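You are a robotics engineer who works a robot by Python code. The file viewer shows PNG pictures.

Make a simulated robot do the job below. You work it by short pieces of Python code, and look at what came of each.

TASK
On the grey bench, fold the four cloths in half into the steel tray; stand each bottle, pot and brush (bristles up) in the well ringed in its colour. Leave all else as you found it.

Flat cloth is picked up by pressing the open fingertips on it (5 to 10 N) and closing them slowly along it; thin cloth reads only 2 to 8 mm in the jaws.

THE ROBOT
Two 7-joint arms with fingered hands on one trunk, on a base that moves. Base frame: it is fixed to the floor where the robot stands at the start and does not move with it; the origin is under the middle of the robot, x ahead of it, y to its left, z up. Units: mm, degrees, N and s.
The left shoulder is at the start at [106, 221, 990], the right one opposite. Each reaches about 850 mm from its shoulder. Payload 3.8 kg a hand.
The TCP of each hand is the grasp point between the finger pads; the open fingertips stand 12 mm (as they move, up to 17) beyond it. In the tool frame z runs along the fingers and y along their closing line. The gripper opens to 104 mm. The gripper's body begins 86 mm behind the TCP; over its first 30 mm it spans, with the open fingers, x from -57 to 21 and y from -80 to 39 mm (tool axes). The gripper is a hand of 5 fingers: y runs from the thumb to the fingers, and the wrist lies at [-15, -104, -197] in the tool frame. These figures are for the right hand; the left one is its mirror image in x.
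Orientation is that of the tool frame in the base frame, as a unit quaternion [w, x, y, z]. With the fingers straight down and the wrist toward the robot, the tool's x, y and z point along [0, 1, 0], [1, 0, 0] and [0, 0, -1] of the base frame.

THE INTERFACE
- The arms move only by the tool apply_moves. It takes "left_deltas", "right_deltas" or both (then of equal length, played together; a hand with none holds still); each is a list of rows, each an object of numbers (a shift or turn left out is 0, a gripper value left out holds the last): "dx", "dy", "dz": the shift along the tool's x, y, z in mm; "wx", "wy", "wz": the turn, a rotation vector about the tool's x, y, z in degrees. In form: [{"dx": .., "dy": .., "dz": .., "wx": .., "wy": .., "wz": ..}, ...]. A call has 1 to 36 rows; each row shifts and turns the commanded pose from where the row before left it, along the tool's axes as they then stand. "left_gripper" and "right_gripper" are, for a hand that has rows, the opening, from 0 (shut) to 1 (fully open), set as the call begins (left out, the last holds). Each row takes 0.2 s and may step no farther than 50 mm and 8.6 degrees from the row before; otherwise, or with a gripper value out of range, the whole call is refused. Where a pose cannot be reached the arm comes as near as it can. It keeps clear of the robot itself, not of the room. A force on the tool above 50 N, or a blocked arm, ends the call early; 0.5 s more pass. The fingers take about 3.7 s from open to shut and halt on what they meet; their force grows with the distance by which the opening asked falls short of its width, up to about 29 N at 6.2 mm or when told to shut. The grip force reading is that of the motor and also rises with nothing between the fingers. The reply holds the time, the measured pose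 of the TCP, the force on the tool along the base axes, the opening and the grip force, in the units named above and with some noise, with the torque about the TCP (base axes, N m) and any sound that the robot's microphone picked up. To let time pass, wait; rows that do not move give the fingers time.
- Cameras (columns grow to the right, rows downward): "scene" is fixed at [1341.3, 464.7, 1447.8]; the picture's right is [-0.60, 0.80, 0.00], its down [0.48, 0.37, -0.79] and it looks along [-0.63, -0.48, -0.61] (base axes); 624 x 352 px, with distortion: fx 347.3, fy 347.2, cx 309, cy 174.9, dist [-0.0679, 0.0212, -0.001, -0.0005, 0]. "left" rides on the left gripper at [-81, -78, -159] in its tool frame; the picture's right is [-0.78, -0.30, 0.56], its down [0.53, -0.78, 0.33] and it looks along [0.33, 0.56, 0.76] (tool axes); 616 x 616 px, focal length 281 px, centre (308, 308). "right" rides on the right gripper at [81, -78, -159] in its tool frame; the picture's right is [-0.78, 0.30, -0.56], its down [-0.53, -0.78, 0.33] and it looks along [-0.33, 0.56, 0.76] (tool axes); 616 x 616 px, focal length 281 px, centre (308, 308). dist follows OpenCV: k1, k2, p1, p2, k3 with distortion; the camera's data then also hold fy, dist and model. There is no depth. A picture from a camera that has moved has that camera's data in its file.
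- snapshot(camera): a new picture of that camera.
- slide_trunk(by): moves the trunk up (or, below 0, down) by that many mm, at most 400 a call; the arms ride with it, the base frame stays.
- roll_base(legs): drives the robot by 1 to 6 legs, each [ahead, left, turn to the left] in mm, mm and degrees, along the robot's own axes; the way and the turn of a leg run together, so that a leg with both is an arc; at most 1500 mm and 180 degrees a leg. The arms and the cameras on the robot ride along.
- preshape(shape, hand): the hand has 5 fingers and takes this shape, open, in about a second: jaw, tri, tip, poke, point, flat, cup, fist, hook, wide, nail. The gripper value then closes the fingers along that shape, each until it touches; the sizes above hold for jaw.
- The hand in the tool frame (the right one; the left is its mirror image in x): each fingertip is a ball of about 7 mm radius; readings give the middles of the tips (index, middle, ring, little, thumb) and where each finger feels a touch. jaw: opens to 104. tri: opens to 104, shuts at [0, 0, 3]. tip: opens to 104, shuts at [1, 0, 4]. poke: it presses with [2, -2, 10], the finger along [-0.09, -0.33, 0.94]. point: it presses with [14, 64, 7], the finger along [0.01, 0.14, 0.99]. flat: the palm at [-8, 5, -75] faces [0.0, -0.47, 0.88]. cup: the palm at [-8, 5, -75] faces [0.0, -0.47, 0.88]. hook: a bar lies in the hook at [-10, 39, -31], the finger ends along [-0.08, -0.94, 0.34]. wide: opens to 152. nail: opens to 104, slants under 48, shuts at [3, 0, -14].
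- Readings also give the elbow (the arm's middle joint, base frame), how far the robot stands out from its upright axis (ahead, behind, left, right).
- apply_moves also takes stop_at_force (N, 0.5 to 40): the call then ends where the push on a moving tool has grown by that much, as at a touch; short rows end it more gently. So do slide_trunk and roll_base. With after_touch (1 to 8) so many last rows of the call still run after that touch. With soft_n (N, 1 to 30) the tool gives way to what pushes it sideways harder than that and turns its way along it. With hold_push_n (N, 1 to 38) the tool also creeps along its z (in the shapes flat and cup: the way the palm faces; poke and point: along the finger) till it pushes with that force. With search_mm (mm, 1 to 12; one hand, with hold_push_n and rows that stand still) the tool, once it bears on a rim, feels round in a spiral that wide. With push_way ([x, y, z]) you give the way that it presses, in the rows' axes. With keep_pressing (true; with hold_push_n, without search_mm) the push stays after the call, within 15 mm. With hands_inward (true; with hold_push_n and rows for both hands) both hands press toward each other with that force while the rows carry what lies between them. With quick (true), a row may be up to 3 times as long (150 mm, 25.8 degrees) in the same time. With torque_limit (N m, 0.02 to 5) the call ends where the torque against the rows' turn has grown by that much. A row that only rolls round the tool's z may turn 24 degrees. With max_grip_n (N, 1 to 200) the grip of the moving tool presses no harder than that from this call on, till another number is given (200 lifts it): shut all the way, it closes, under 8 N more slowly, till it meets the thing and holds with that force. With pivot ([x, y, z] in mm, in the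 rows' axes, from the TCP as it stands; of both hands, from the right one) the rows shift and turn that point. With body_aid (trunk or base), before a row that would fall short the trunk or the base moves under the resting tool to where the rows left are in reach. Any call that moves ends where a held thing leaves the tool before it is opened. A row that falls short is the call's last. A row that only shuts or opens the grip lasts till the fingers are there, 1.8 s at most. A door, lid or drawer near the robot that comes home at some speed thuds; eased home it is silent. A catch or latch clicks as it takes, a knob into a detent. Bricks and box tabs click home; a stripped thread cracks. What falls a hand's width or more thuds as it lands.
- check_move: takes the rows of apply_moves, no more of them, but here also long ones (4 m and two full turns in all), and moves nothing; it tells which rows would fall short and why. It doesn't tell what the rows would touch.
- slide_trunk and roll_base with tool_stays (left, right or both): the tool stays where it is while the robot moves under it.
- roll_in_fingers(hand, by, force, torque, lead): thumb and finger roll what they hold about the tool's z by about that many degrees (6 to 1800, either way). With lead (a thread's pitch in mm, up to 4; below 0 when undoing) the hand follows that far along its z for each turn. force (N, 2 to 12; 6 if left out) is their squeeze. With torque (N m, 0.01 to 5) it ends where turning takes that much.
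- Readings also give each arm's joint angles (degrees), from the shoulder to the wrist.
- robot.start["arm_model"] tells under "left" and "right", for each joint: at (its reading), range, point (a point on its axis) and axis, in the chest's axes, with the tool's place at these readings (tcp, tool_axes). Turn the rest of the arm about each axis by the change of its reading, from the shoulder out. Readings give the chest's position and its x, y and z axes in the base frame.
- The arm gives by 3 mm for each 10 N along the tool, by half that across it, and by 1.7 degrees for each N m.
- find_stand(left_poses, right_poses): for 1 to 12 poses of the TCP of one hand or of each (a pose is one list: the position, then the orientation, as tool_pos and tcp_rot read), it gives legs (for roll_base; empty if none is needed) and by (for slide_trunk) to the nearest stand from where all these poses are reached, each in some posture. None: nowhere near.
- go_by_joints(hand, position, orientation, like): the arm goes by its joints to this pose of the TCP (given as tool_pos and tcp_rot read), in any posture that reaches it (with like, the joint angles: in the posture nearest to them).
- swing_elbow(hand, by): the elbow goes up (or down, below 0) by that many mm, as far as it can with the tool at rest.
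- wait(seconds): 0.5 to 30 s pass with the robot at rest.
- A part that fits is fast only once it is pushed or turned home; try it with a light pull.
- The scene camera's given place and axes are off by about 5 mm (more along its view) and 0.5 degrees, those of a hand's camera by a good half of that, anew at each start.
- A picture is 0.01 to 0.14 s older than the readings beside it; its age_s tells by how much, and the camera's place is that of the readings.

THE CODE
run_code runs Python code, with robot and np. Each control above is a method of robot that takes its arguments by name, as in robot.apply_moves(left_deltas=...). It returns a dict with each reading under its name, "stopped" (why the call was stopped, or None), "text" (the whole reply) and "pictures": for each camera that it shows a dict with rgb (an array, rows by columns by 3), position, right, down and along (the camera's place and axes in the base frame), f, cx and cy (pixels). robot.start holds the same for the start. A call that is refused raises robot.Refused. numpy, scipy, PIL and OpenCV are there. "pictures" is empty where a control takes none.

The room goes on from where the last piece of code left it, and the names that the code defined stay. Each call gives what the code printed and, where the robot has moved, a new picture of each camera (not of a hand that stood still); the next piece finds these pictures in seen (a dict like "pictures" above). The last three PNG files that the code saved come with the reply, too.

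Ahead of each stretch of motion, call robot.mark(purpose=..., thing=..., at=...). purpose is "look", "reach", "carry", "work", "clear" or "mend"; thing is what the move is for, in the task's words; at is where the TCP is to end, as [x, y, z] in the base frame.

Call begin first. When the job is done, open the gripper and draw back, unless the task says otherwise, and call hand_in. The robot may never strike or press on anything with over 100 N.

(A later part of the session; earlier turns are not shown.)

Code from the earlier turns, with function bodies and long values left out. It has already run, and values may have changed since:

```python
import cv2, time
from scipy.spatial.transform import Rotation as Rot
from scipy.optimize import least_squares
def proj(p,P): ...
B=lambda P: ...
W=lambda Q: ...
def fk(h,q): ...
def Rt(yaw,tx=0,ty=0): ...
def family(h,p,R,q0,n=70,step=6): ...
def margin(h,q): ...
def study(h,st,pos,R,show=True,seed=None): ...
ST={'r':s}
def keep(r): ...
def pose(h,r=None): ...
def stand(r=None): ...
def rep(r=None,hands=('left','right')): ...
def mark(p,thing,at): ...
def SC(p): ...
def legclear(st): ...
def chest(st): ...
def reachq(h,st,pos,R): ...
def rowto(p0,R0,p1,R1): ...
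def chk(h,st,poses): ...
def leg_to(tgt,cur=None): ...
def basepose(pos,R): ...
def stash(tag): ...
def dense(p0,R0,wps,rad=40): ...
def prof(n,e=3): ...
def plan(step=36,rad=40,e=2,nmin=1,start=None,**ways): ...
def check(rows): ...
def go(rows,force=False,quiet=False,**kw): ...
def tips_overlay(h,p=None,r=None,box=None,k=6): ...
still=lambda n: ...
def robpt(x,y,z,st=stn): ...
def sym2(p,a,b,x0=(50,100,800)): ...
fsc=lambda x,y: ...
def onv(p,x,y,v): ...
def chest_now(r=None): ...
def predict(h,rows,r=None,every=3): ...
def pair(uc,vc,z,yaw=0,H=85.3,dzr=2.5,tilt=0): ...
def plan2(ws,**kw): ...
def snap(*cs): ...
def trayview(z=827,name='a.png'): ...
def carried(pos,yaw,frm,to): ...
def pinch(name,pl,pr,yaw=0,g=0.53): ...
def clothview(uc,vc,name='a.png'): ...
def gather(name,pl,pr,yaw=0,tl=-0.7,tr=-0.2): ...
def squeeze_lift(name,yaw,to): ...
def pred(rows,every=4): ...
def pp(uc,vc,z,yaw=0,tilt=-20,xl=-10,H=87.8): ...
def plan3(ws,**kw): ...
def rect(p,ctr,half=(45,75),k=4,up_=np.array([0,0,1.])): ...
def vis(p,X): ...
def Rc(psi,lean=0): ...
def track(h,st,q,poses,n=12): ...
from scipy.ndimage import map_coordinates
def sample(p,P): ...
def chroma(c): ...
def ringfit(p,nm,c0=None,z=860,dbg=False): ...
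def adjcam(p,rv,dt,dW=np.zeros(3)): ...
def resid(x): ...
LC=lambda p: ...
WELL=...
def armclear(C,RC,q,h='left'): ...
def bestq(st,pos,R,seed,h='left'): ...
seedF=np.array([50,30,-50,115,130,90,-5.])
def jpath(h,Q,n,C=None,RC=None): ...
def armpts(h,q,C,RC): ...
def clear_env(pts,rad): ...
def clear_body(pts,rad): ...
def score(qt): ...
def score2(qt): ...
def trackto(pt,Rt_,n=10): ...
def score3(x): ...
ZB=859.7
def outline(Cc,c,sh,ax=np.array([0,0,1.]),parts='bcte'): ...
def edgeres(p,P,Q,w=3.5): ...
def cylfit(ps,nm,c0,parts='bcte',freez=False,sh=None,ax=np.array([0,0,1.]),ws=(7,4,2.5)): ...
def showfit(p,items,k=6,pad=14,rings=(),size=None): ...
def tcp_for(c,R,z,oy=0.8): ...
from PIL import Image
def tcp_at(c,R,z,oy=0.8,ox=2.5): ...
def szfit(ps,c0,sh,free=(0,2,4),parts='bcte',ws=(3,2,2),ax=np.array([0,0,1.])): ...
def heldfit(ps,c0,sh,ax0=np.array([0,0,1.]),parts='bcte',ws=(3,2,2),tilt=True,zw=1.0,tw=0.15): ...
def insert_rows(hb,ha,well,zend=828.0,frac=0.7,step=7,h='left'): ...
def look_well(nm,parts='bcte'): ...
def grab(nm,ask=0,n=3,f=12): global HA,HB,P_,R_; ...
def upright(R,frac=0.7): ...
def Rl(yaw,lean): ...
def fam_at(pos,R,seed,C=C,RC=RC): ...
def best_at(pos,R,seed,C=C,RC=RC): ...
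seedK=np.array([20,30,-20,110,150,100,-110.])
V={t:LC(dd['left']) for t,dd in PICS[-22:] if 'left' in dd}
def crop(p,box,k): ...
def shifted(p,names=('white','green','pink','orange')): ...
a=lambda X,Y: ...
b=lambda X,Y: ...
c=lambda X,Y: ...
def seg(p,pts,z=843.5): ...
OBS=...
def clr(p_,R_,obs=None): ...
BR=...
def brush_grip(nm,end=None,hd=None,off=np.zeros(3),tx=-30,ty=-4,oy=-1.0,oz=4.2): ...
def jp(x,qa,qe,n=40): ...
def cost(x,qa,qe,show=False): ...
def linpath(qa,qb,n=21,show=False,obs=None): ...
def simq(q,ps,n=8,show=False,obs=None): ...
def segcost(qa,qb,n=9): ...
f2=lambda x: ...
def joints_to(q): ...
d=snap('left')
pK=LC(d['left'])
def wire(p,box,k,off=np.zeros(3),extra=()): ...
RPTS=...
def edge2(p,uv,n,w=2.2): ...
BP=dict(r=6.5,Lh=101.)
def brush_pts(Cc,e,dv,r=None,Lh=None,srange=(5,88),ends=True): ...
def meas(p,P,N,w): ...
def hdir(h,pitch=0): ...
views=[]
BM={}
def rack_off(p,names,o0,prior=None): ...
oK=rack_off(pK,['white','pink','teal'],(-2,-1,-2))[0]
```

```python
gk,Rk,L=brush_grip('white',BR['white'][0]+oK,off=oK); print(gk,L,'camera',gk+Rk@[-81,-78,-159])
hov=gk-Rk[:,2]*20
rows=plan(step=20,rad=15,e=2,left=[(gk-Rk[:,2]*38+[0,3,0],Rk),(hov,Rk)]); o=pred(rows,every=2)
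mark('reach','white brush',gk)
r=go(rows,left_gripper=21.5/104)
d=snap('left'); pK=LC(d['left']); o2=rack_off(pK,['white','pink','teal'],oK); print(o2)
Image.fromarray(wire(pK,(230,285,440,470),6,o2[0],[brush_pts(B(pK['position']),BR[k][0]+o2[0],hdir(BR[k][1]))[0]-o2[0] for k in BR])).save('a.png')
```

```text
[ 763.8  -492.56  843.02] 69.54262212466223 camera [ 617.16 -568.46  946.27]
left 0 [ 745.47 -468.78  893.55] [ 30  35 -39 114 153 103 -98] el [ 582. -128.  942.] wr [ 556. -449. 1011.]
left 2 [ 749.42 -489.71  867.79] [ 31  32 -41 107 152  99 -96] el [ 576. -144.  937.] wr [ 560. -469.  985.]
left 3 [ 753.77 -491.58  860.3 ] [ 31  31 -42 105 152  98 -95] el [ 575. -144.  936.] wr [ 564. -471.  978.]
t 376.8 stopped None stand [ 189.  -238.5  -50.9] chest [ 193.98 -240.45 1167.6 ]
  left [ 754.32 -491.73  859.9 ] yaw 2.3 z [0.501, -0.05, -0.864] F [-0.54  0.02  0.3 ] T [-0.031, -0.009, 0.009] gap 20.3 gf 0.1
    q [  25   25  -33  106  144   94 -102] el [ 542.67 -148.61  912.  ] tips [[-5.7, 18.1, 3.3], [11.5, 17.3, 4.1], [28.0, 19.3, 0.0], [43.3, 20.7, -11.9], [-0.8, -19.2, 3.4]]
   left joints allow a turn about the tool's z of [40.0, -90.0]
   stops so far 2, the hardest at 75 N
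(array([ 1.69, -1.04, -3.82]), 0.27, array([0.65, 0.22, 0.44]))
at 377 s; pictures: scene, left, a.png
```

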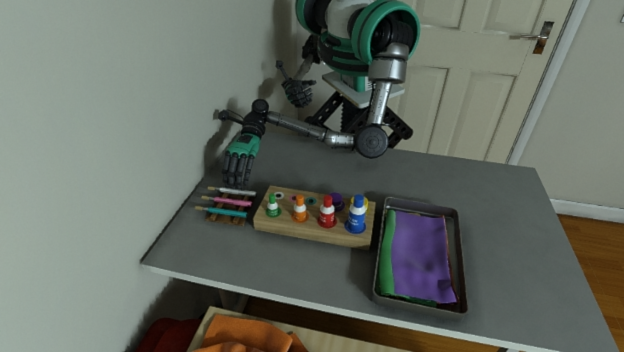

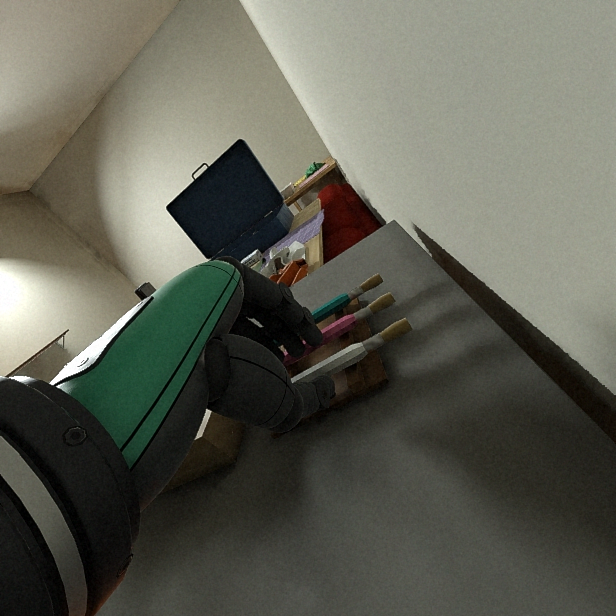

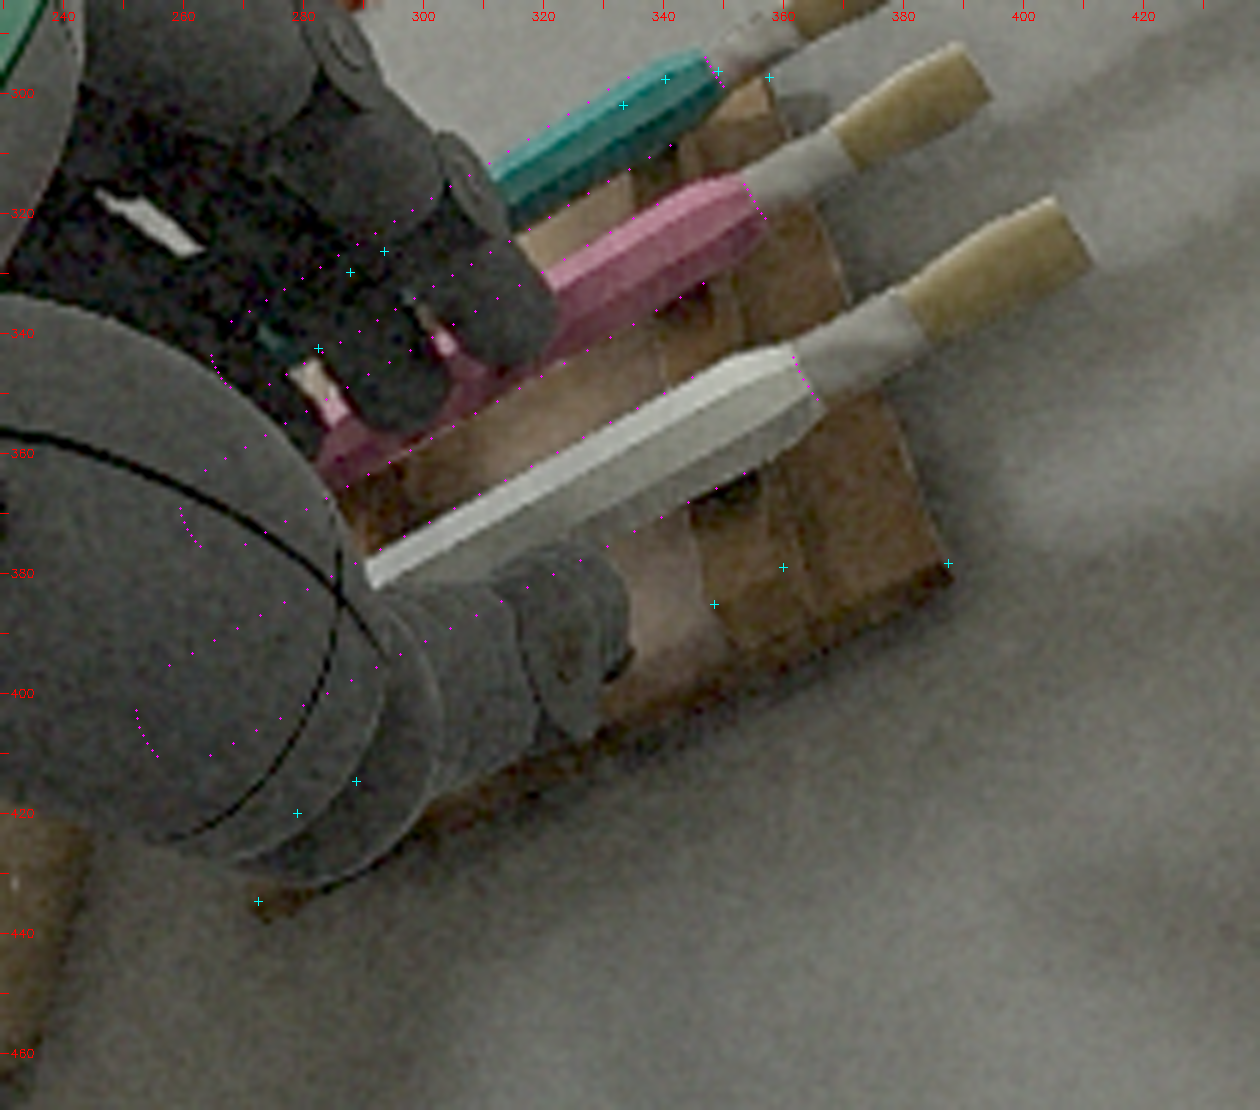

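```python
d=snap('right','scene'); r=ST['r']; el=B(r['left_elbow']); qn=np.array(r['left_joint angles'],float); C,RC=chest_now(); _,_,Pj,Aj=fk('left',qn); ax4=RC@Aj[3]; print('elbow axis',ax4,'model elbow',C+RC@Pj[3],el)
def elb(p,k,hw):
    uv=proj(p,W(el))[0]; x0,y0=int(uv[0]-hw),int(uv[1]-hw); x0=max(x0,0); y0=max(y0,0); im=crop(p,(x0,y0,min(x0+2*hw,p['rgb'].shape[1]),min(y0+2*hw,p['rgb'].shape[0])),k)
    vw=el-B(p['position']); vw/=np.linalg.norm(vw); e1=np.cross(vw,[0,0,1.]); e1/=np.linalg.norm(e1); e2=np.cross(vw,e1); an=np.linspace(0,2*np.pi,60)
    for rad,col in ((50,(0,255,0)),(60,(255,255,0)),(72,(255,0,255))):
        for u_,v_ in (proj(p,W(el+rad*(np.cos(an)[:,None]*e1+np.sin(an)[:,None]*e2)))-[x0,y0]+0.5)*k: cv2.circle(im,(int(u_),int(v_)),1,col,-1)
    u_,v_=((proj(p,W(np.r_[el[:2],821]))-[x0,y0]+0.5)*k)[0]; cv2.drawMarker(im,(int(u_),int(v_)),(255,0,0),cv2.MARKER_CROSS,10,1)
    return im
Image.fromarray(elb(d['right'],4,110)).save('a.png'); Image.fromarray(elb(SC(d['scene']),9,45)).save('b.png')
for nm,psi in (('white',-25),('white',-35),('pink',-25),('teal',-18)):
  for dz in (0,25):
    print(nm,psi,dz,[(int(f[2][4]),int(f[2][5]),int(f[3][0]),int(f[3][2])) for f in fam_at((*WELL[nm],917),Rc(psi,-4),seedF,C+[0,0,dz]) if 380<f[3][0] and f[3][2]<975])
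```

```text
elbow axis [-0.85 -0.16 -0.5 ] model elbow [ 542.35 -147.91  912.2 ] [ 542.67 -148.61  912.  ]
white -25 0 [(132, 114, 597, 970), (130, 112, 590, 964), (128, 111, 583, 957), (126, 109, 575, 951), (124, 108, 566, 944), (122, 106, 557, 938), (120, 104, 547, 931), (118, 102, 537, 925), (116, 100, 526, 918), (114, 98, 514, 912), (112, 95, 502, 906), (109, 93, 490, 900), (107, 91, 477, 895), (105, 88, 465, 890), (103, 85, 451, 886), (101, 83, 438, 882), (99, 80, 425, 879), (97, 77, 412, 876), (95, 75, 399, 874), (93, 72, 386, 873)]
white -25 25 [(125, 108, 568, 969), (123, 107, 560, 963), (121, 105, 550, 957), (119, 103, 540, 951), (117, 101, 530, 945), (115, 99, 519, 939), (113, 97, 508, 933), (110, 94, 496, 927), (108, 92, 484, 922), (106, 90, 472, 918), (104, 87, 459, 913), (102, 84, 446, 909), (99, 82, 433, 906), (97, 79, 420, 903), (95, 77, 408, 901), (93, 74, 395, 899), (91, 71, 383, 898)]
white -35 0 [(126, 100, 578, 971), (125, 98, 570, 965), (123, 97, 560, 958), (121, 95, 551, 951), (119, 93, 540, 944), (118, 91, 529, 937), (116, 88, 518, 930), (114, 86, 505, 924), (112, 84, 493, 917), (110, 81, 480, 911), (108, 78, 467, 905), (106, 76, 453, 900), (105, 73, 439, 895), (103, 70, 426, 891), (101, 68, 412, 887), (99, 65, 399, 884), (97, 62, 385, 882)]
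white -35 25 [(119, 94, 544, 969), (118, 92, 533, 962), (116, 89, 522, 956), (114, 87, 511, 950), (112, 85, 499, 944), (110, 82, 486, 938), (108, 80, 473, 932), (106, 77, 460, 927), (104, 75, 447, 922), (102, 72, 434, 918), (100, 69, 421, 914), (98, 67, 407, 911), (96, 64, 394, 908), (94, 61, 381, 906)]
pink -25 0 [(127, 109, 572, 969), (125, 107, 563, 962), (123, 105, 554, 955), (121, 104, 543, 949), (119, 102, 533, 942), (117, 99, 521, 935), (115, 97, 510, 928), (113, 95, 497, 922), (111, 92, 485, 916), (109, 90, 472, 910), (107, 87, 458, 904), (105, 84, 445, 899), (103, 82, 431, 895), (101, 79, 418, 891), (99, 76, 404, 887), (97, 73, 391, 885)]
pink -25 25 [(122, 104, 546, 972), (120, 102, 536, 966), (118, 100, 526, 960), (116, 98, 514, 954), (114, 96, 503, 948), (111, 93, 490, 942), (109, 91, 478, 936), (107, 89, 465, 931), (105, 86, 452, 926), (103, 83, 439, 921), (101, 81, 425, 917), (99, 78, 412, 914), (97, 75, 399, 911), (95, 72, 386, 908)]
teal -18 0 [(127, 114, 562, 971), (125, 112, 553, 964), (123, 110, 543, 958), (121, 108, 532, 951), (119, 106, 521, 944), (117, 104, 509, 937), (114, 101, 497, 930), (112, 99, 484, 924), (110, 96, 471, 918), (108, 94, 458, 912), (106, 91, 445, 907), (104, 88, 431, 902), (102, 86, 418, 897), (100, 83, 404, 893), (98, 80, 391, 890)]
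teal -18 25 [(120, 107, 525, 968), (117, 104, 514, 962), (115, 102, 502, 956), (113, 100, 490, 950), (111, 98, 478, 944), (109, 95, 465, 938), (107, 92, 452, 933), (105, 90, 439, 928), (103, 87, 425, 924), (101, 84, 412, 920), (98, 82, 399, 916), (96, 79, 386, 913)]
at 377 s; pictures: a.png, b.png
```

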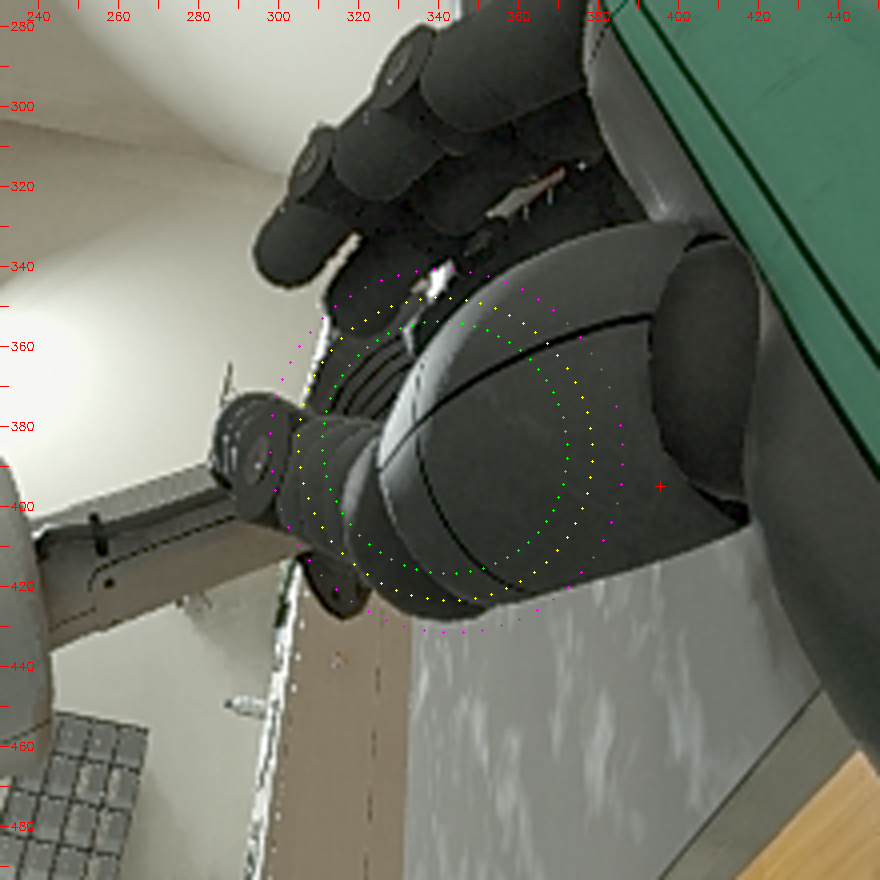

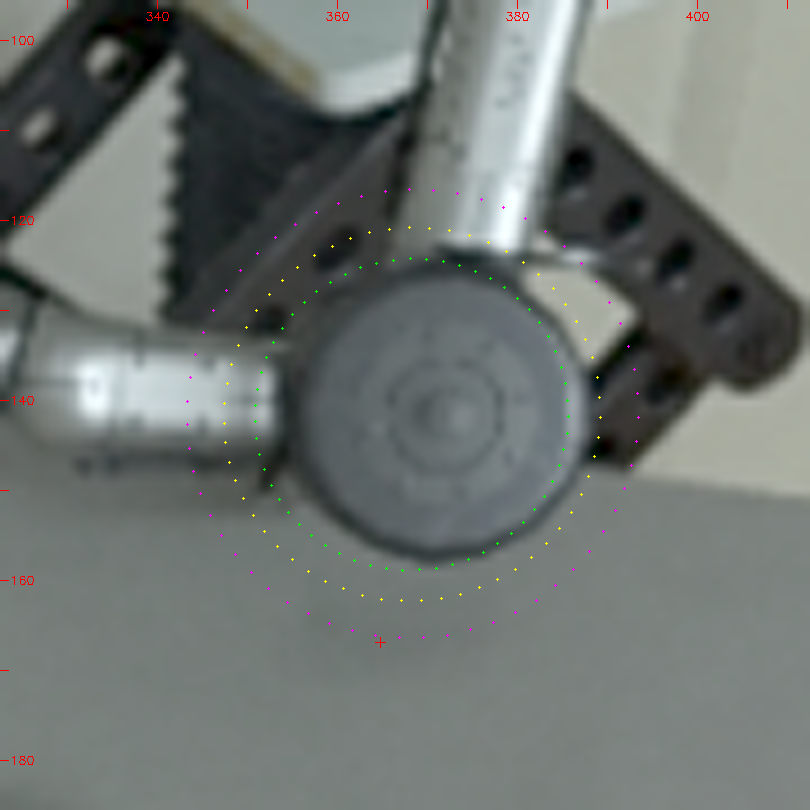

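```python
oK=np.array([1.3,-0.9,-4.2]); gk,Rk,L=brush_grip('white',BR['white'][0]+oK,off=oK)
r=go(plan(step=8,rad=5,e=1,left=[(gk-Rk[:,2]*13,Rk),(gk,Rk)]),stop_at_force=3)
def brushfit(p,e0,d0,srange=(5,88),ws=(3,2,1.5),pw=0.15,mask=None):
    """held brush: handle end and direction; tied to the first guess where one view cannot tell"""
    Cc=B(p['position']); a1=np.cross(d0,[0.3,0.5,0.8]); a1/=np.linalg.norm(a1); a2=np.cross(d0,a1); x=np.zeros(5); m0=e0+d0*70
    def un(y):
        dv=d0+np.radians(y[3])*a1+np.radians(y[4])*a2; dv/=np.linalg.norm(dv); return m0+y[:3]-dv*70,dv
    for w in ws:
        Pn,Nn=brush_pts(Cc,*un(x),srange=srange); e,n,ok=meas(p,Pn,Nn,w)
        if mask is not None: ok&=mask(e)
        f=least_squares(lambda y:np.r_[(((proj(p,W(brush_pts(Cc,*un(y),srange=srange)[0]))-e)*n).sum(1))[ok],np.repeat(y[:3]*pw*2,3),np.repeat(y[3:]*pw,2)],x,loss='cauchy',f_scale=0.5); x=f.x
    return (*un(x),round(float(np.median(abs(f.fun[:ok.sum()]))),2),int(ok.sum()))
if not r['stopped']:
    r=keep(robot.apply_moves(left_deltas=still(3),left_gripper=4/104,max_grip_n=10)); rep(hands=['left'])
    d=snap('left'); pK=LC(d['left'])
    Image.fromarray(wire(pK,(230,285,440,470),6,oK,[brush_pts(B(pK['position']),BR[k][0]+oK,hdir(BR[k][1]))[0]-oK for k in BR])).save('a.png')
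```

```text
t 378.4 stopped stopped in row 4 (left hand): the force on the tool changed by as much as was asked; the commanded pose now lies on the row's line, as far along as the tool got stand [ 189.  -238.6  -50.9] chest [ 193.89 -240.41 1167.6 ]
  left [ 762.45 -492.42  845.8 ] yaw 2.2 z [0.502, -0.052, -0.863] F [-0.08 -0.18  1.4 ] T [0.031, 0.009, -0.009] gap 21.5 gf 0.1
    q [  25   25  -33  103  144   92 -100] el [ 541.48 -146.87  912.  ] tips [[-5.7, 18.1, 3.3], [11.5, 17.3, 4.1], [28.0, 19.3, 0.0], [43.3, 20.7, -11.9], [0.3, -18.4, 3.2]]
   left_touch [None, None, None, None, [-4.0, -20.9, 12.4]]
   left joints allow a turn about the tool's z of [40.0, -110.0]
   stops so far 2, the hardest at 75 N
   stopped in row 4 (left hand) the force on the tool changed by as much as was asked; the commanded pose now lies on the row's line, as far along as the tool got
at 378 s; pictures: scene, left
```

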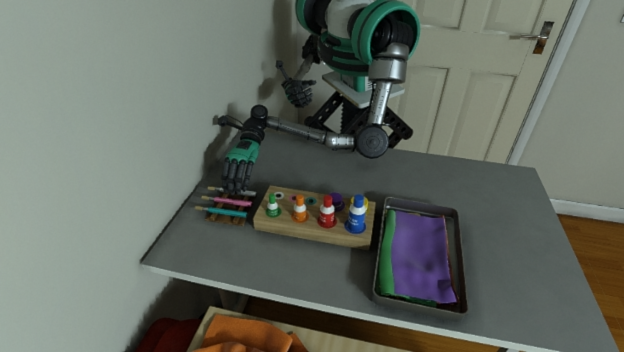

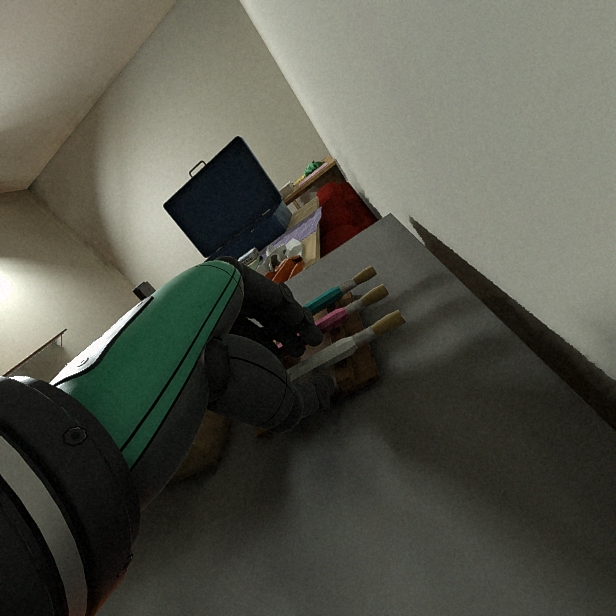

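```python
d=snap('left'); pK=LC(d['left']); P_,R_=pose('left')
for pr in (oK,np.array([0,-1,-2.5])):
    o3=rack_off(pK,['white','pink','teal'],oK,prior=pr); e=BR['white'][0]+o3[0]; dv=hdir(BR['white'][1]); a_=R_.T@(e-P_); b_=R_.T@dv
    print(o3,'axis at tool x=-6,0,11,28:',[np.round((a_+b_*(x-a_[0])/b_[0])[1:],1).tolist() for x in (-6,0,11,28)])
oo=o3[0]
Image.fromarray(wire(pK,(250,285,420,440),7,oo,[brush_pts(B(pK['position']),BR[k][0]+oo,hdir(BR[k][1]))[0]-oo for k in BR])).save('a.png')
```

```text
(array([ 2.49, -0.82, -4.22]), 0.3, array([0.59, 0.21, 0.36])) axis at tool x=-6,0,11,28: [[0.6, 8.2], [0.6, 7.8], [0.5, 6.9], [0.5, 5.7]]
(array([ 1.94, -0.96, -3.88]), 0.35, array([0.74, 0.24, 0.46])) axis at tool x=-6,0,11,28: [[0.3, 7.6], [0.2, 7.2], [0.2, 6.4], [0.2, 5.1]]
at 378 s; pictures: a.png
```

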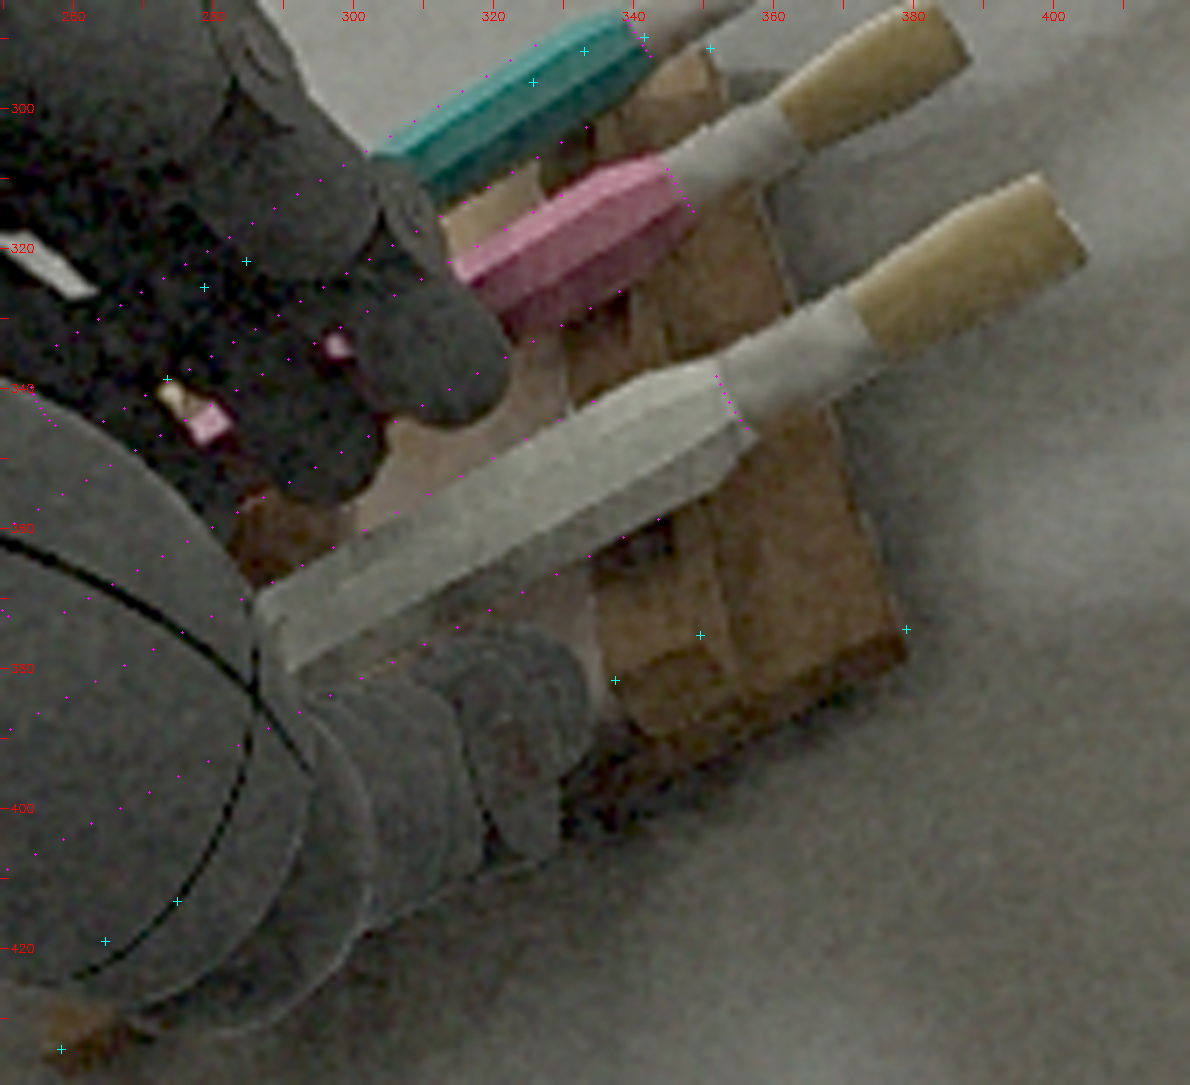

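```python
r=keep(robot.apply_moves(left_deltas=[{'dy':1.2,'dz':0.8},{'dy':0.6,'dz':2.0}],left_gripper=16.5/104)); rep(hands=['left'])
r=keep(robot.apply_moves(left_deltas=still(2),left_gripper=3/104,max_grip_n=10)); rep(hands=['left'])
d=snap('left'); pK=LC(d['left']); P_,R_=pose('left')
e,dv,med,n=brushfit(pK,BR['white'][0]+oo,hdir(BR['white'][1]),srange=(45,88)); a_=R_.T@(e-P_); b_=R_.T@dv
print(e,dv,med,n,'axis at tool x=-6,0,11,28:',[np.round((a_+b_*(x-a_[0])/b_[0])[1:],1).tolist() for x in (-6,0,11,28)])
Image.fromarray(wire(pK,(250,285,420,440),7,oo,[brush_pts(B(pK['position']),e,dv)[0]-oo])).save('a.png')
```

```text
t 379.3 stopped None stand [ 189.  -238.6  -50.9] chest [ 193.8  -240.37 1167.7 ]
  left [ 765.5 -492.7  845.4] yaw 2.7 z [0.502, -0.046, -0.864] F [-0.13 -0.05  1.9 ] T [0.011, 0.062, 0.035] gap 17.7 gf 8.7
    q [  25   24  -33  102  144   91 -100] el [ 542.57 -149.33  911.9 ] tips [[-6.9, 12.9, 3.4], [11.0, 13.6, 3.1], [28.3, 13.2, 0.1], [41.8, 14.5, -11.7], [-1.5, -9.1, 1.3]]
   left_touch [[-5.5, 8.1, 3.9], [10.7, 7.8, 3.8], [27.8, 7.7, 2.5], None, [0.1, -4.2, 2.5]]
   left joints allow a turn about the tool's z of [40.0, -190.0]
   stops so far 2, the hardest at 75 N
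t 380.2 stopped None stand [ 189.  -238.6  -50.9] chest [ 193.53 -240.24 1167.7 ]
  left [ 764.97 -492.67  845.8 ] yaw 2.5 z [0.5, -0.048, -0.865] F [-0.67 -0.03  3.3 ] T [0.003, 0.004, 0.037] gap 13.0 gf 9.9
    q [  25   24  -33  102  144   92 -100] el [ 542.57 -149.33  911.9 ] tips [[-6.9, 12.9, 3.4], [10.2, 12.2, 4.6], [28.3, 13.2, 0.1], [41.8, 11.1, -12.3], [-0.9, -9.8, 1.7]]
   left_mean force [-0.26, -0.15, 2.59]
   left_touch [[-6.1, 8.0, 4.6], [11.1, 7.8, 5.0], [28.7, 7.2, 3.5], None, [-0.2, -4.0, 4.1]]
   right_mean force [1.2, 2.25, 0.19]
   left joints allow a turn about the tool's z of [40.0, -190.0]
   stops so far 2, the hardest at 75 N
[ 765.47 -424.68  839.87] [ 0.07 -1.    0.  ] 0.28 37 axis at tool x=-6,0,11,28: [[2.0, 8.0], [1.8, 7.5], [1.5, 6.7], [1.1, 5.3]]
at 380 s; pictures: scene, left, a.png
```

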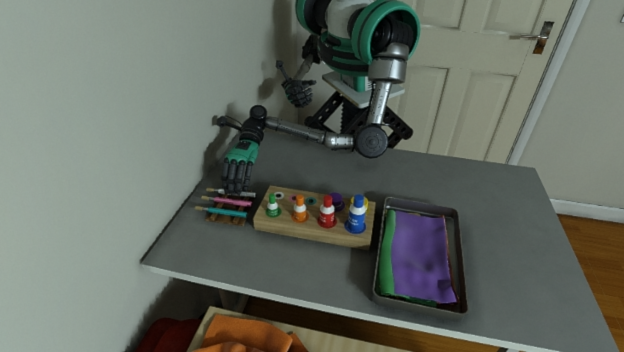

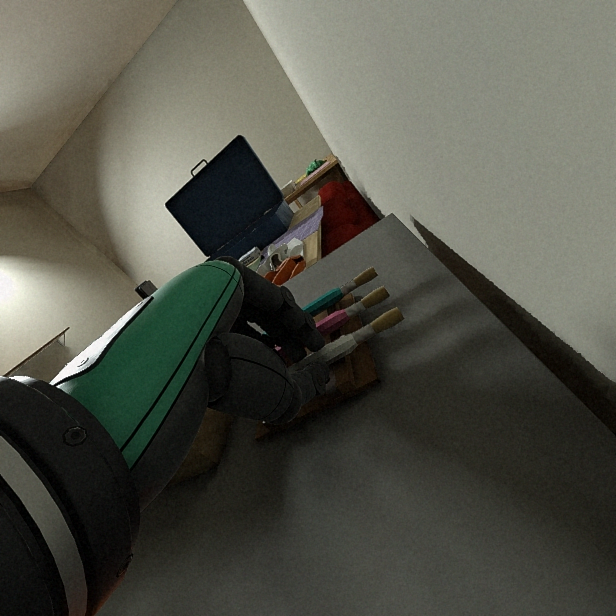

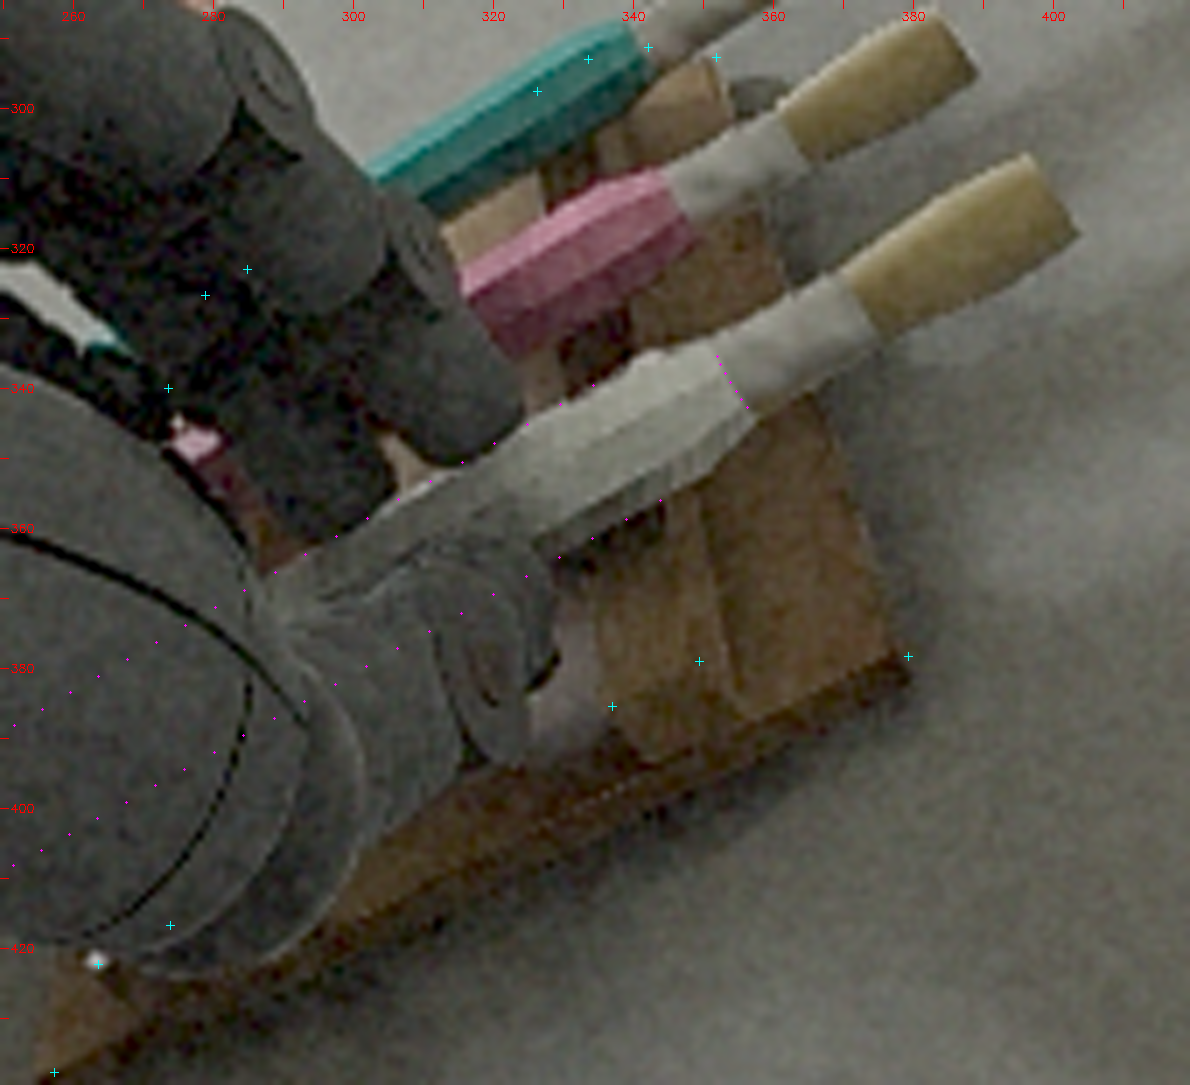

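```python
P_,R_=pose('left'); BE=R_.T@(e-P_)+0; BD=R_.T@dv
BE=BE-BD*1.0-np.array([0,0.3,0.8]); print('end in tool',BE,'dir',np.round(BD,3).tolist())
def cup_for(psi,bd=None):
    R=Rc(psi,-4); return Rot.from_rotvec(np.cross(R@(BD if bd is None else bd),[0,0,1.])).as_matrix()@R
def slerp(Ra,Rb,t): return Ra@Rot.from_rotvec(Rot.from_matrix(Ra.T@Rb).as_rotvec()*t).as_matrix()
def review(rows,obs=None,held=True):
    p,R=pose('left'); C,RC=chest_now(); o=pred(rows,every=0)['left']
    for w,(p_,q_,el,wr) in zip(rows['left_deltas'],o):
        R=R@Rot.from_rotvec(np.radians([w.get('wx',0),w.get('wy',0),w.get('wz',0)])).as_matrix(); c=clr(p_,R,obs); s_=''
        if held:
            X=p_+(BE+BD*np.linspace(0,137,15)[:,None])@R.T
            ob=min(np.min(np.hypot(np.maximum(np.hypot(X[:,0]-cc[0],X[:,1]-cc[1])-rr,0),np.maximum(X[:,2]-top,0))-6.5) for cc,rr,top in (obs or OBS)); s_='end %s brush-obs %.0f'%(np.round(X[0]),ob)
        print(np.round(p_),np.round(q_).astype(int),'el',np.round(el[2]),'wall %.0f bench %.0f block %.0f obs %.0f'%c,s_)
Rw=cup_for(-32); tgt=np.r_[np.array(WELL['white'])+[1,-1],ZB+4]-Rw@BE
wps=[(P_+[-2,3,30],R_),(P_+[-3,38,72],slerp(R_,Rw,0.25)),(tgt+[-2,-36,24],slerp(R_,Rw,0.8)),(tgt+[0,-2,12],Rw),(tgt,Rw)]
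rows=plan(step=34,rad=25,e=2,left=wps); print(tgt,check(rows)); review(rows)
```

```text
end in tool [69.21 -0.26  1.25] dir [-0.997, 0.026, 0.079]
[ 766.3  -355.43  932.58] every row is in reach
[ 764. -492.  857.] [  26   25  -32  104  145   92 -102] el 914.0 wall 11 bench 13 block 51 obs 86 end [ 764. -423.  852.] brush-obs 79
[ 763. -488.  876.] [  26   25  -31  107  145   94 -103] el 915.0 wall 16 bench 32 block 56 obs 84 end [ 763. -419.  869.] brush-obs 77
[ 763. -478.  889.] [ 23  27 -30 111 144  93 -98] el 913.0 wall 34 bench 45 block 53 obs 76 end [ 761. -411.  876.] brush-obs 73
[ 762. -468.  901.] [ 20  28 -28 115 142  92 -92] el 911.0 wall 53 bench 57 block 52 obs 69 end [ 760. -402.  880.] brush-obs 69
[ 762. -458.  913.] [ 16  29 -26 118 140  91 -87] el 910.0 wall 72 bench 69 block 54 obs 62 end [ 759. -395.  885.] brush-obs 66
[ 762. -449.  921.] [ 13  30 -25 121 137  89 -80] el 909.0 wall 90 bench 78 block 55 obs 57 end [ 758. -390.  886.] brush-obs 63
[ 762. -441.  926.] [ 10  31 -23 122 135  88 -73] el 908.0 wall 107 bench 83 block 54 obs 53 end [ 758. -386.  885.] brush-obs 62
[ 763. -432.  931.] [  7  31 -22 123 132  86 -66] el 907.0 wall 124 bench 89 block 54 obs 50 end [ 759. -382.  884.] brush-obs 60
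[ 763. -424.  937.] [  5  31 -21 124 128  85 -58] el 906.0 wall 140 bench 93 block 54 obs 48 end [ 760. -380.  884.] brush-obs 58
[ 763. -416.  942.] [  2  31 -20 124 125  84 -51] el 906.0 wall 156 bench 92 block 54 obs 46 end [ 761. -377.  884.] brush-obs 56
[ 764. -407.  947.] [  0  30 -19 125 122  83 -43] el 905.0 wall 172 bench 88 block 55 obs 44 end [ 762. -376.  885.] brush-obs 54
[ 764. -399.  952.] [ -1  30 -19 124 119  83 -36] el 904.0 wall 180 bench 85 block 55 obs 42 end [ 764. -374.  887.] brush-obs 52
[ 764. -390.  955.] [ -3  29 -18 124 116  82 -28] el 903.0 wall 188 bench 81 block 54 obs 40 end [ 766. -372.  888.] brush-obs 50
[ 765. -378.  952.] [ -5  29 -17 123 112  82 -19] el 902.0 wall 199 bench 71 block 45 obs 36 end [ 768. -368.  883.] brush-obs 46
[ 766. -365.  947.] [ -6  28 -17 121 109  82 -10] el 902.0 wall 211 bench 57 block 32 obs 33 end [ 771. -363.  878.] brush-obs 42
[ 766. -357.  943.] [ -7  27 -17 120 107  82  -4] el 901.0 wall 219 bench 47 block 23 obs 33 end [ 773. -360.  874.] brush-obs 40
[ 766. -355.  933.] [ -8  28 -17 118 107  82  -2] el 902.0 wall 221 bench 36 block 13 obs 33 end [ 773. -358.  864.] brush-obs 40
at 380 s; pictures: scene
```

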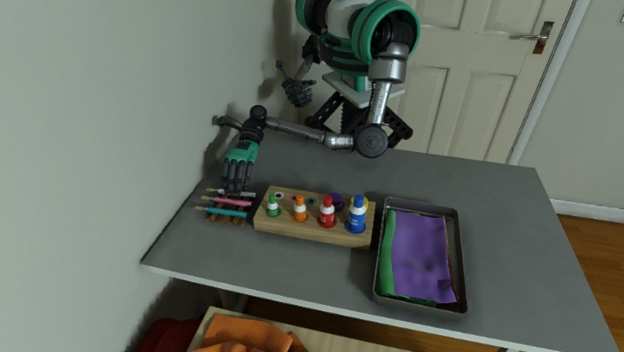

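```python
mark('carry','white brush',tgt-[0,0,18])
r=go(rows)
d=snap(); pl=LC(d['left']); P_,R_=pose('left')
for k in WELL:
    f=ringfit(pl,k,z=857)
    if f is not None: print(k,f[0]-WELL[k],f[1:])
bf=brushfit(pl,P_+R_@BE,R_@BD,srange=(45,88)); print(P_+R_@BE,np.round(R_@BD,3).tolist(),bf[0],np.round(bf[1],3).tolist(),bf[2:])
def ovl(p,ctr,hw,k,brush=None,rings=(),z=ZB):
    uv=proj(p,W(ctr))[0]; x0,y0=max(int(uv[0]-hw),0),max(int(uv[1]-hw),0); im=crop(p,(x0,y0,min(x0+2*hw,p['rgb'].shape[1]),min(y0+2*hw,p['rgb'].shape[0])),k); S=[]
    if brush is not None: S.append(brush_pts(B(p['position']),*brush)[0])
    an=np.linspace(0,2*np.pi,24)
    for c in rings:
        for rad in (7.8,14.3): S.append(np.c_[c[0]+rad*np.cos(an),c[1]+rad*np.sin(an),np.full(24,z)])
    for X in S:
        for u_,v_ in (proj(p,W(X))-[x0,y0]+0.5)*k: cv2.circle(im,(int(u_),int(v_)),1,(255,0,255),-1)
    return im
Image.fromarray(ovl(pl,P_+[0,0,-15],110,5,bf[:2],[WELL[k] for k in ('white','pink','teal')])).save('a.png')
Image.fromarray(np.hstack([ovl(d['right'],P_+[0,0,-30],50,7),ovl(SC(d['scene']),P_+[0,0,-30],35,10)])).save('b.png')
```

```text
t 381.3 stopped stopped in row 4 (left hand): the held thing left the tool; the commanded pose is now the measured one stand [ 189.  -238.5  -50.9] chest [ 193.91 -239.87 1167.6 ]
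  left [ 763.01 -476.78  888.9 ] yaw 8.4 z [0.532, -0.145, -0.834] F [-0.22 -0.01  0.5 ] T [0.027, 0.014, 0.003] gap 7.5 gf 4.6
    q [  21   24  -27  112  141   91 -100] el [ 531.16 -133.24  904.9 ] tips [[-6.6, 8.5, 3.2], [10.6, 9.8, 4.4], [28.0, 9.9, -0.1], [41.8, 11.1, -12.3], [0.2, -7.1, 1.9]]
   left joints allow a turn about the tool's z of [40.0, -90.0]
   stops so far 2, the hardest at 75 N
   stopped in row 4 (left hand) the held thing left the tool; the commanded pose is now the measured one
white [1.23 0.4 ] (np.float64(14.322246117279644), 0.4444444444444444, 0.43330302537364646)
[ 761.45 -409.05  874.67] [0.093, -0.986, 0.135] [ 762.22 -408.64  875.16] [0.073, -0.99, 0.118] (0.44, 19)
at 381 s; pictures: scene, left, a.png, b.png
```

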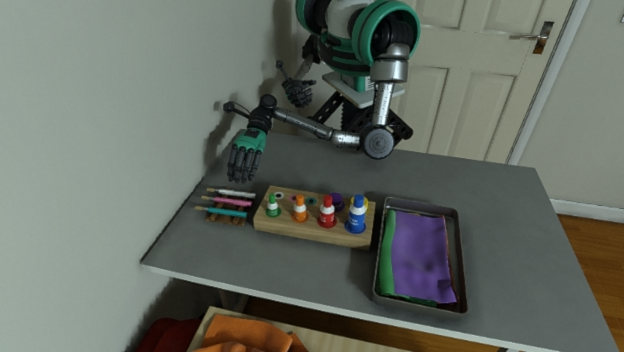

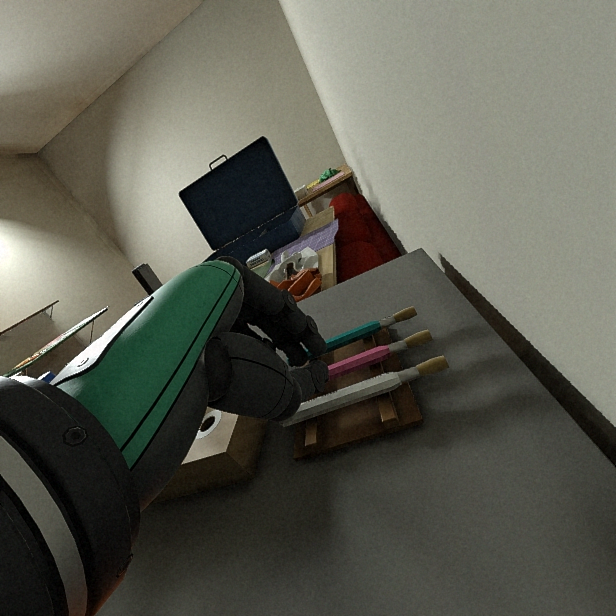

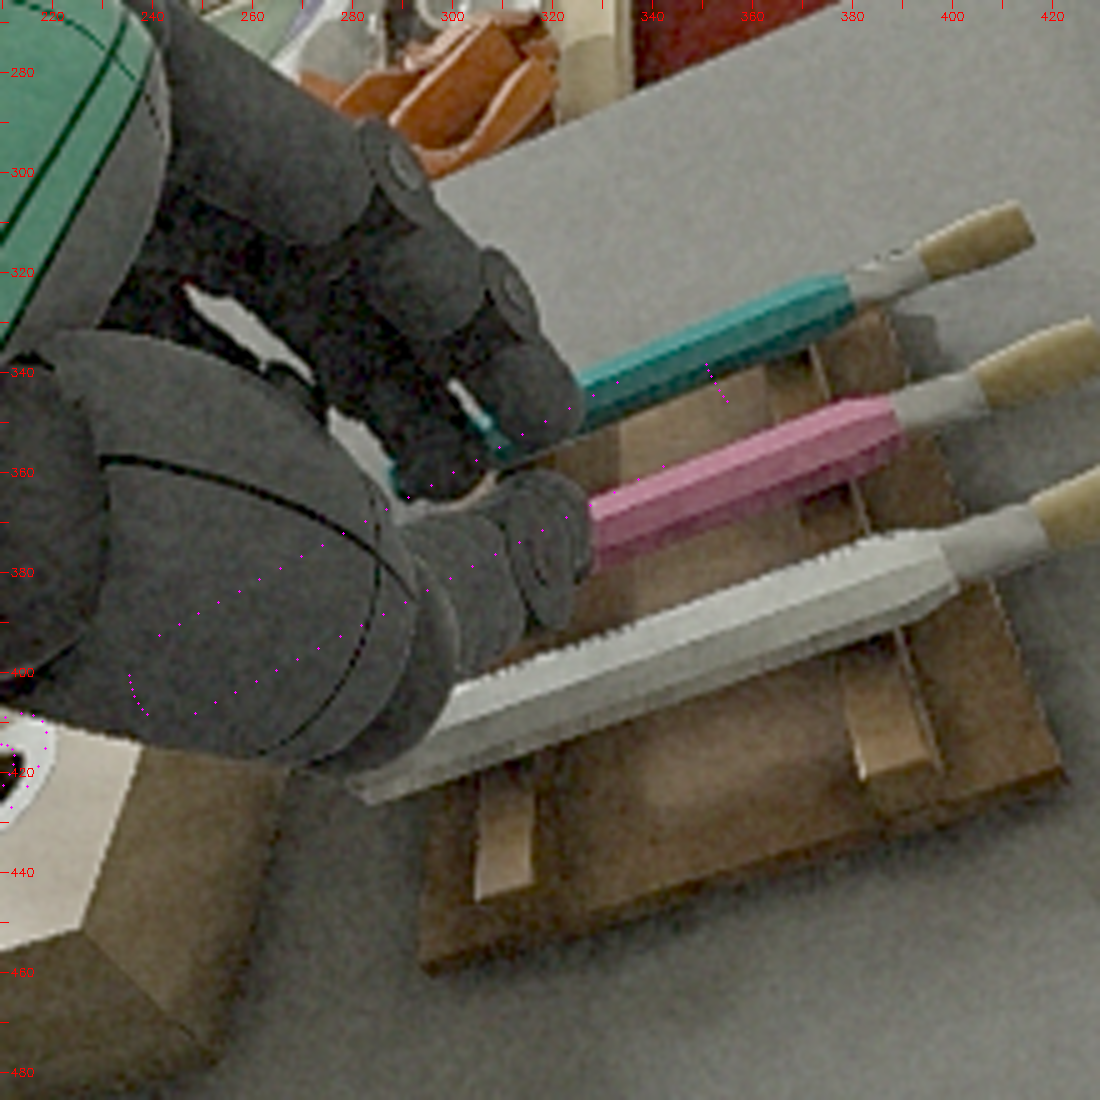

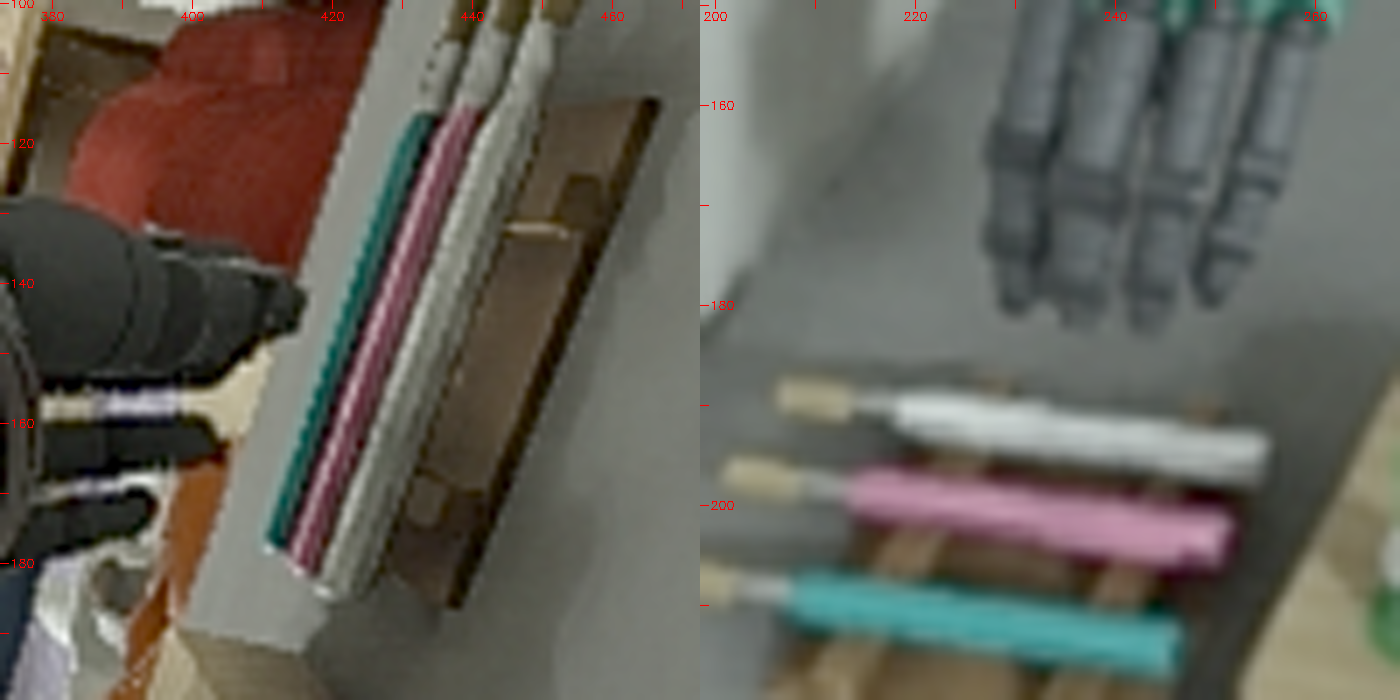

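```python
pK=pl; oo=rack_off(pK,['pink','teal'],oK); print(oo); oo=oo[0]
def lying(p,nm,off,x0):
    x=np.array(x0,float); Cc=B(p['position'])
    for w in (4,3,2,1.5):
        e,n,ok=meas(p,*brush_pts(Cc,np.r_[x[:2],843.6]+off,hdir(x[2])),w)
        f=least_squares(lambda y:(((proj(p,W(brush_pts(Cc,np.r_[y[:2],843.6]+off,hdir(y[2]))[0]))-e)*n).sum(1))[ok],x,loss='cauchy',f_scale=0.5); x=f.x
    return x,round(float(np.median(abs(f.fun))),2)
for u0 in (762,766,770): print(lying(pK,'white',oo,(u0,-422.6,2.4)))
xw=lying(pK,'white',oo,(768,-422.6,2.4))[0]
Image.fromarray(wire(pK,(270,295,455,470),7,oo,[brush_pts(B(pK['position']),np.r_[xw[:2],843.6]+oo,hdir(xw[2]))[0]-oo]+[brush_pts(B(pK['position']),BR[k][0]+oo,hdir(BR[k][1]))[0]-oo for k in('pink','teal')])).save('a.png')
C,RC=chest_now()
for dz in (0,30):
    for u in (770,845):
        print(dz,u,[(int(f[2][4]),int(f[2][5]),int(f[3][0]),int(f[3][2])) for f in fam_at((u,-492,842),Rt(2.5,-14,-4),seedK,C+[0,0,dz]) if 400<f[3][0] and f[3][2]<950])
```

```text
(array([ 1.96, -1.23, -4.46]), 0.31, array([0.63, 0.18, 0.5 ]))
(array([ 760.1 , -423.26,    2.75]), 0.19)
(array([ 767.65, -422.57,    2.77]), 0.28)
(array([ 767.66, -422.57,    2.77]), 0.28)
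0 770 [(170, 96, 586, 945), (168, 95, 578, 937), (165, 95, 568, 930), (163, 94, 558, 923), (161, 93, 548, 917), (158, 92, 538, 911), (156, 91, 527, 906), (154, 90, 516, 901), (151, 89, 504, 897), (149, 88, 493, 893), (146, 87, 481, 891), (144, 85, 470, 889), (142, 84, 458, 888), (140, 82, 447, 887), (138, 80, 435, 888), (135, 78, 424, 889), (133, 76, 413, 891), (131, 75, 402, 894)]
0 845 [(168, 85, 582, 943), (166, 84, 573, 937), (163, 84, 564, 931), (161, 83, 555, 925), (159, 82, 546, 920), (156, 81, 536, 916), (154, 80, 527, 913), (151, 79, 517, 910), (149, 78, 507, 908), (147, 77, 498, 906), (145, 76, 488, 906), (142, 74, 479, 906), (140, 73, 470, 907), (138, 71, 461, 908), (136, 69, 452, 911), (134, 68, 444, 914), (132, 66, 436, 918), (130, 64, 428, 922), (128, 62, 421, 928), (126, 60, 414, 933), (124, 58, 408, 940), (122, 56, 403, 947)]
30 770 [(162, 90, 553, 949), (160, 90, 543, 943), (157, 89, 532, 937), (155, 88, 521, 932), (153, 87, 510, 927), (150, 86, 499, 923), (148, 84, 488, 920), (146, 83, 476, 917), (144, 81, 465, 916), (141, 80, 453, 914), (139, 78, 442, 914), (137, 76, 431, 914), (135, 75, 420, 916), (133, 73, 409, 918)]
30 845 [(158, 79, 541, 946), (155, 78, 532, 942), (153, 77, 522, 939), (151, 76, 513, 936), (148, 74, 503, 934), (146, 73, 494, 932), (144, 72, 484, 932), (142, 70, 475, 932), (140, 69, 466, 933), (138, 67, 457, 934), (135, 66, 449, 936), (133, 64, 441, 939), (131, 62, 433, 943), (129, 60, 426, 947)]
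at 381 s; pictures: a.png
```

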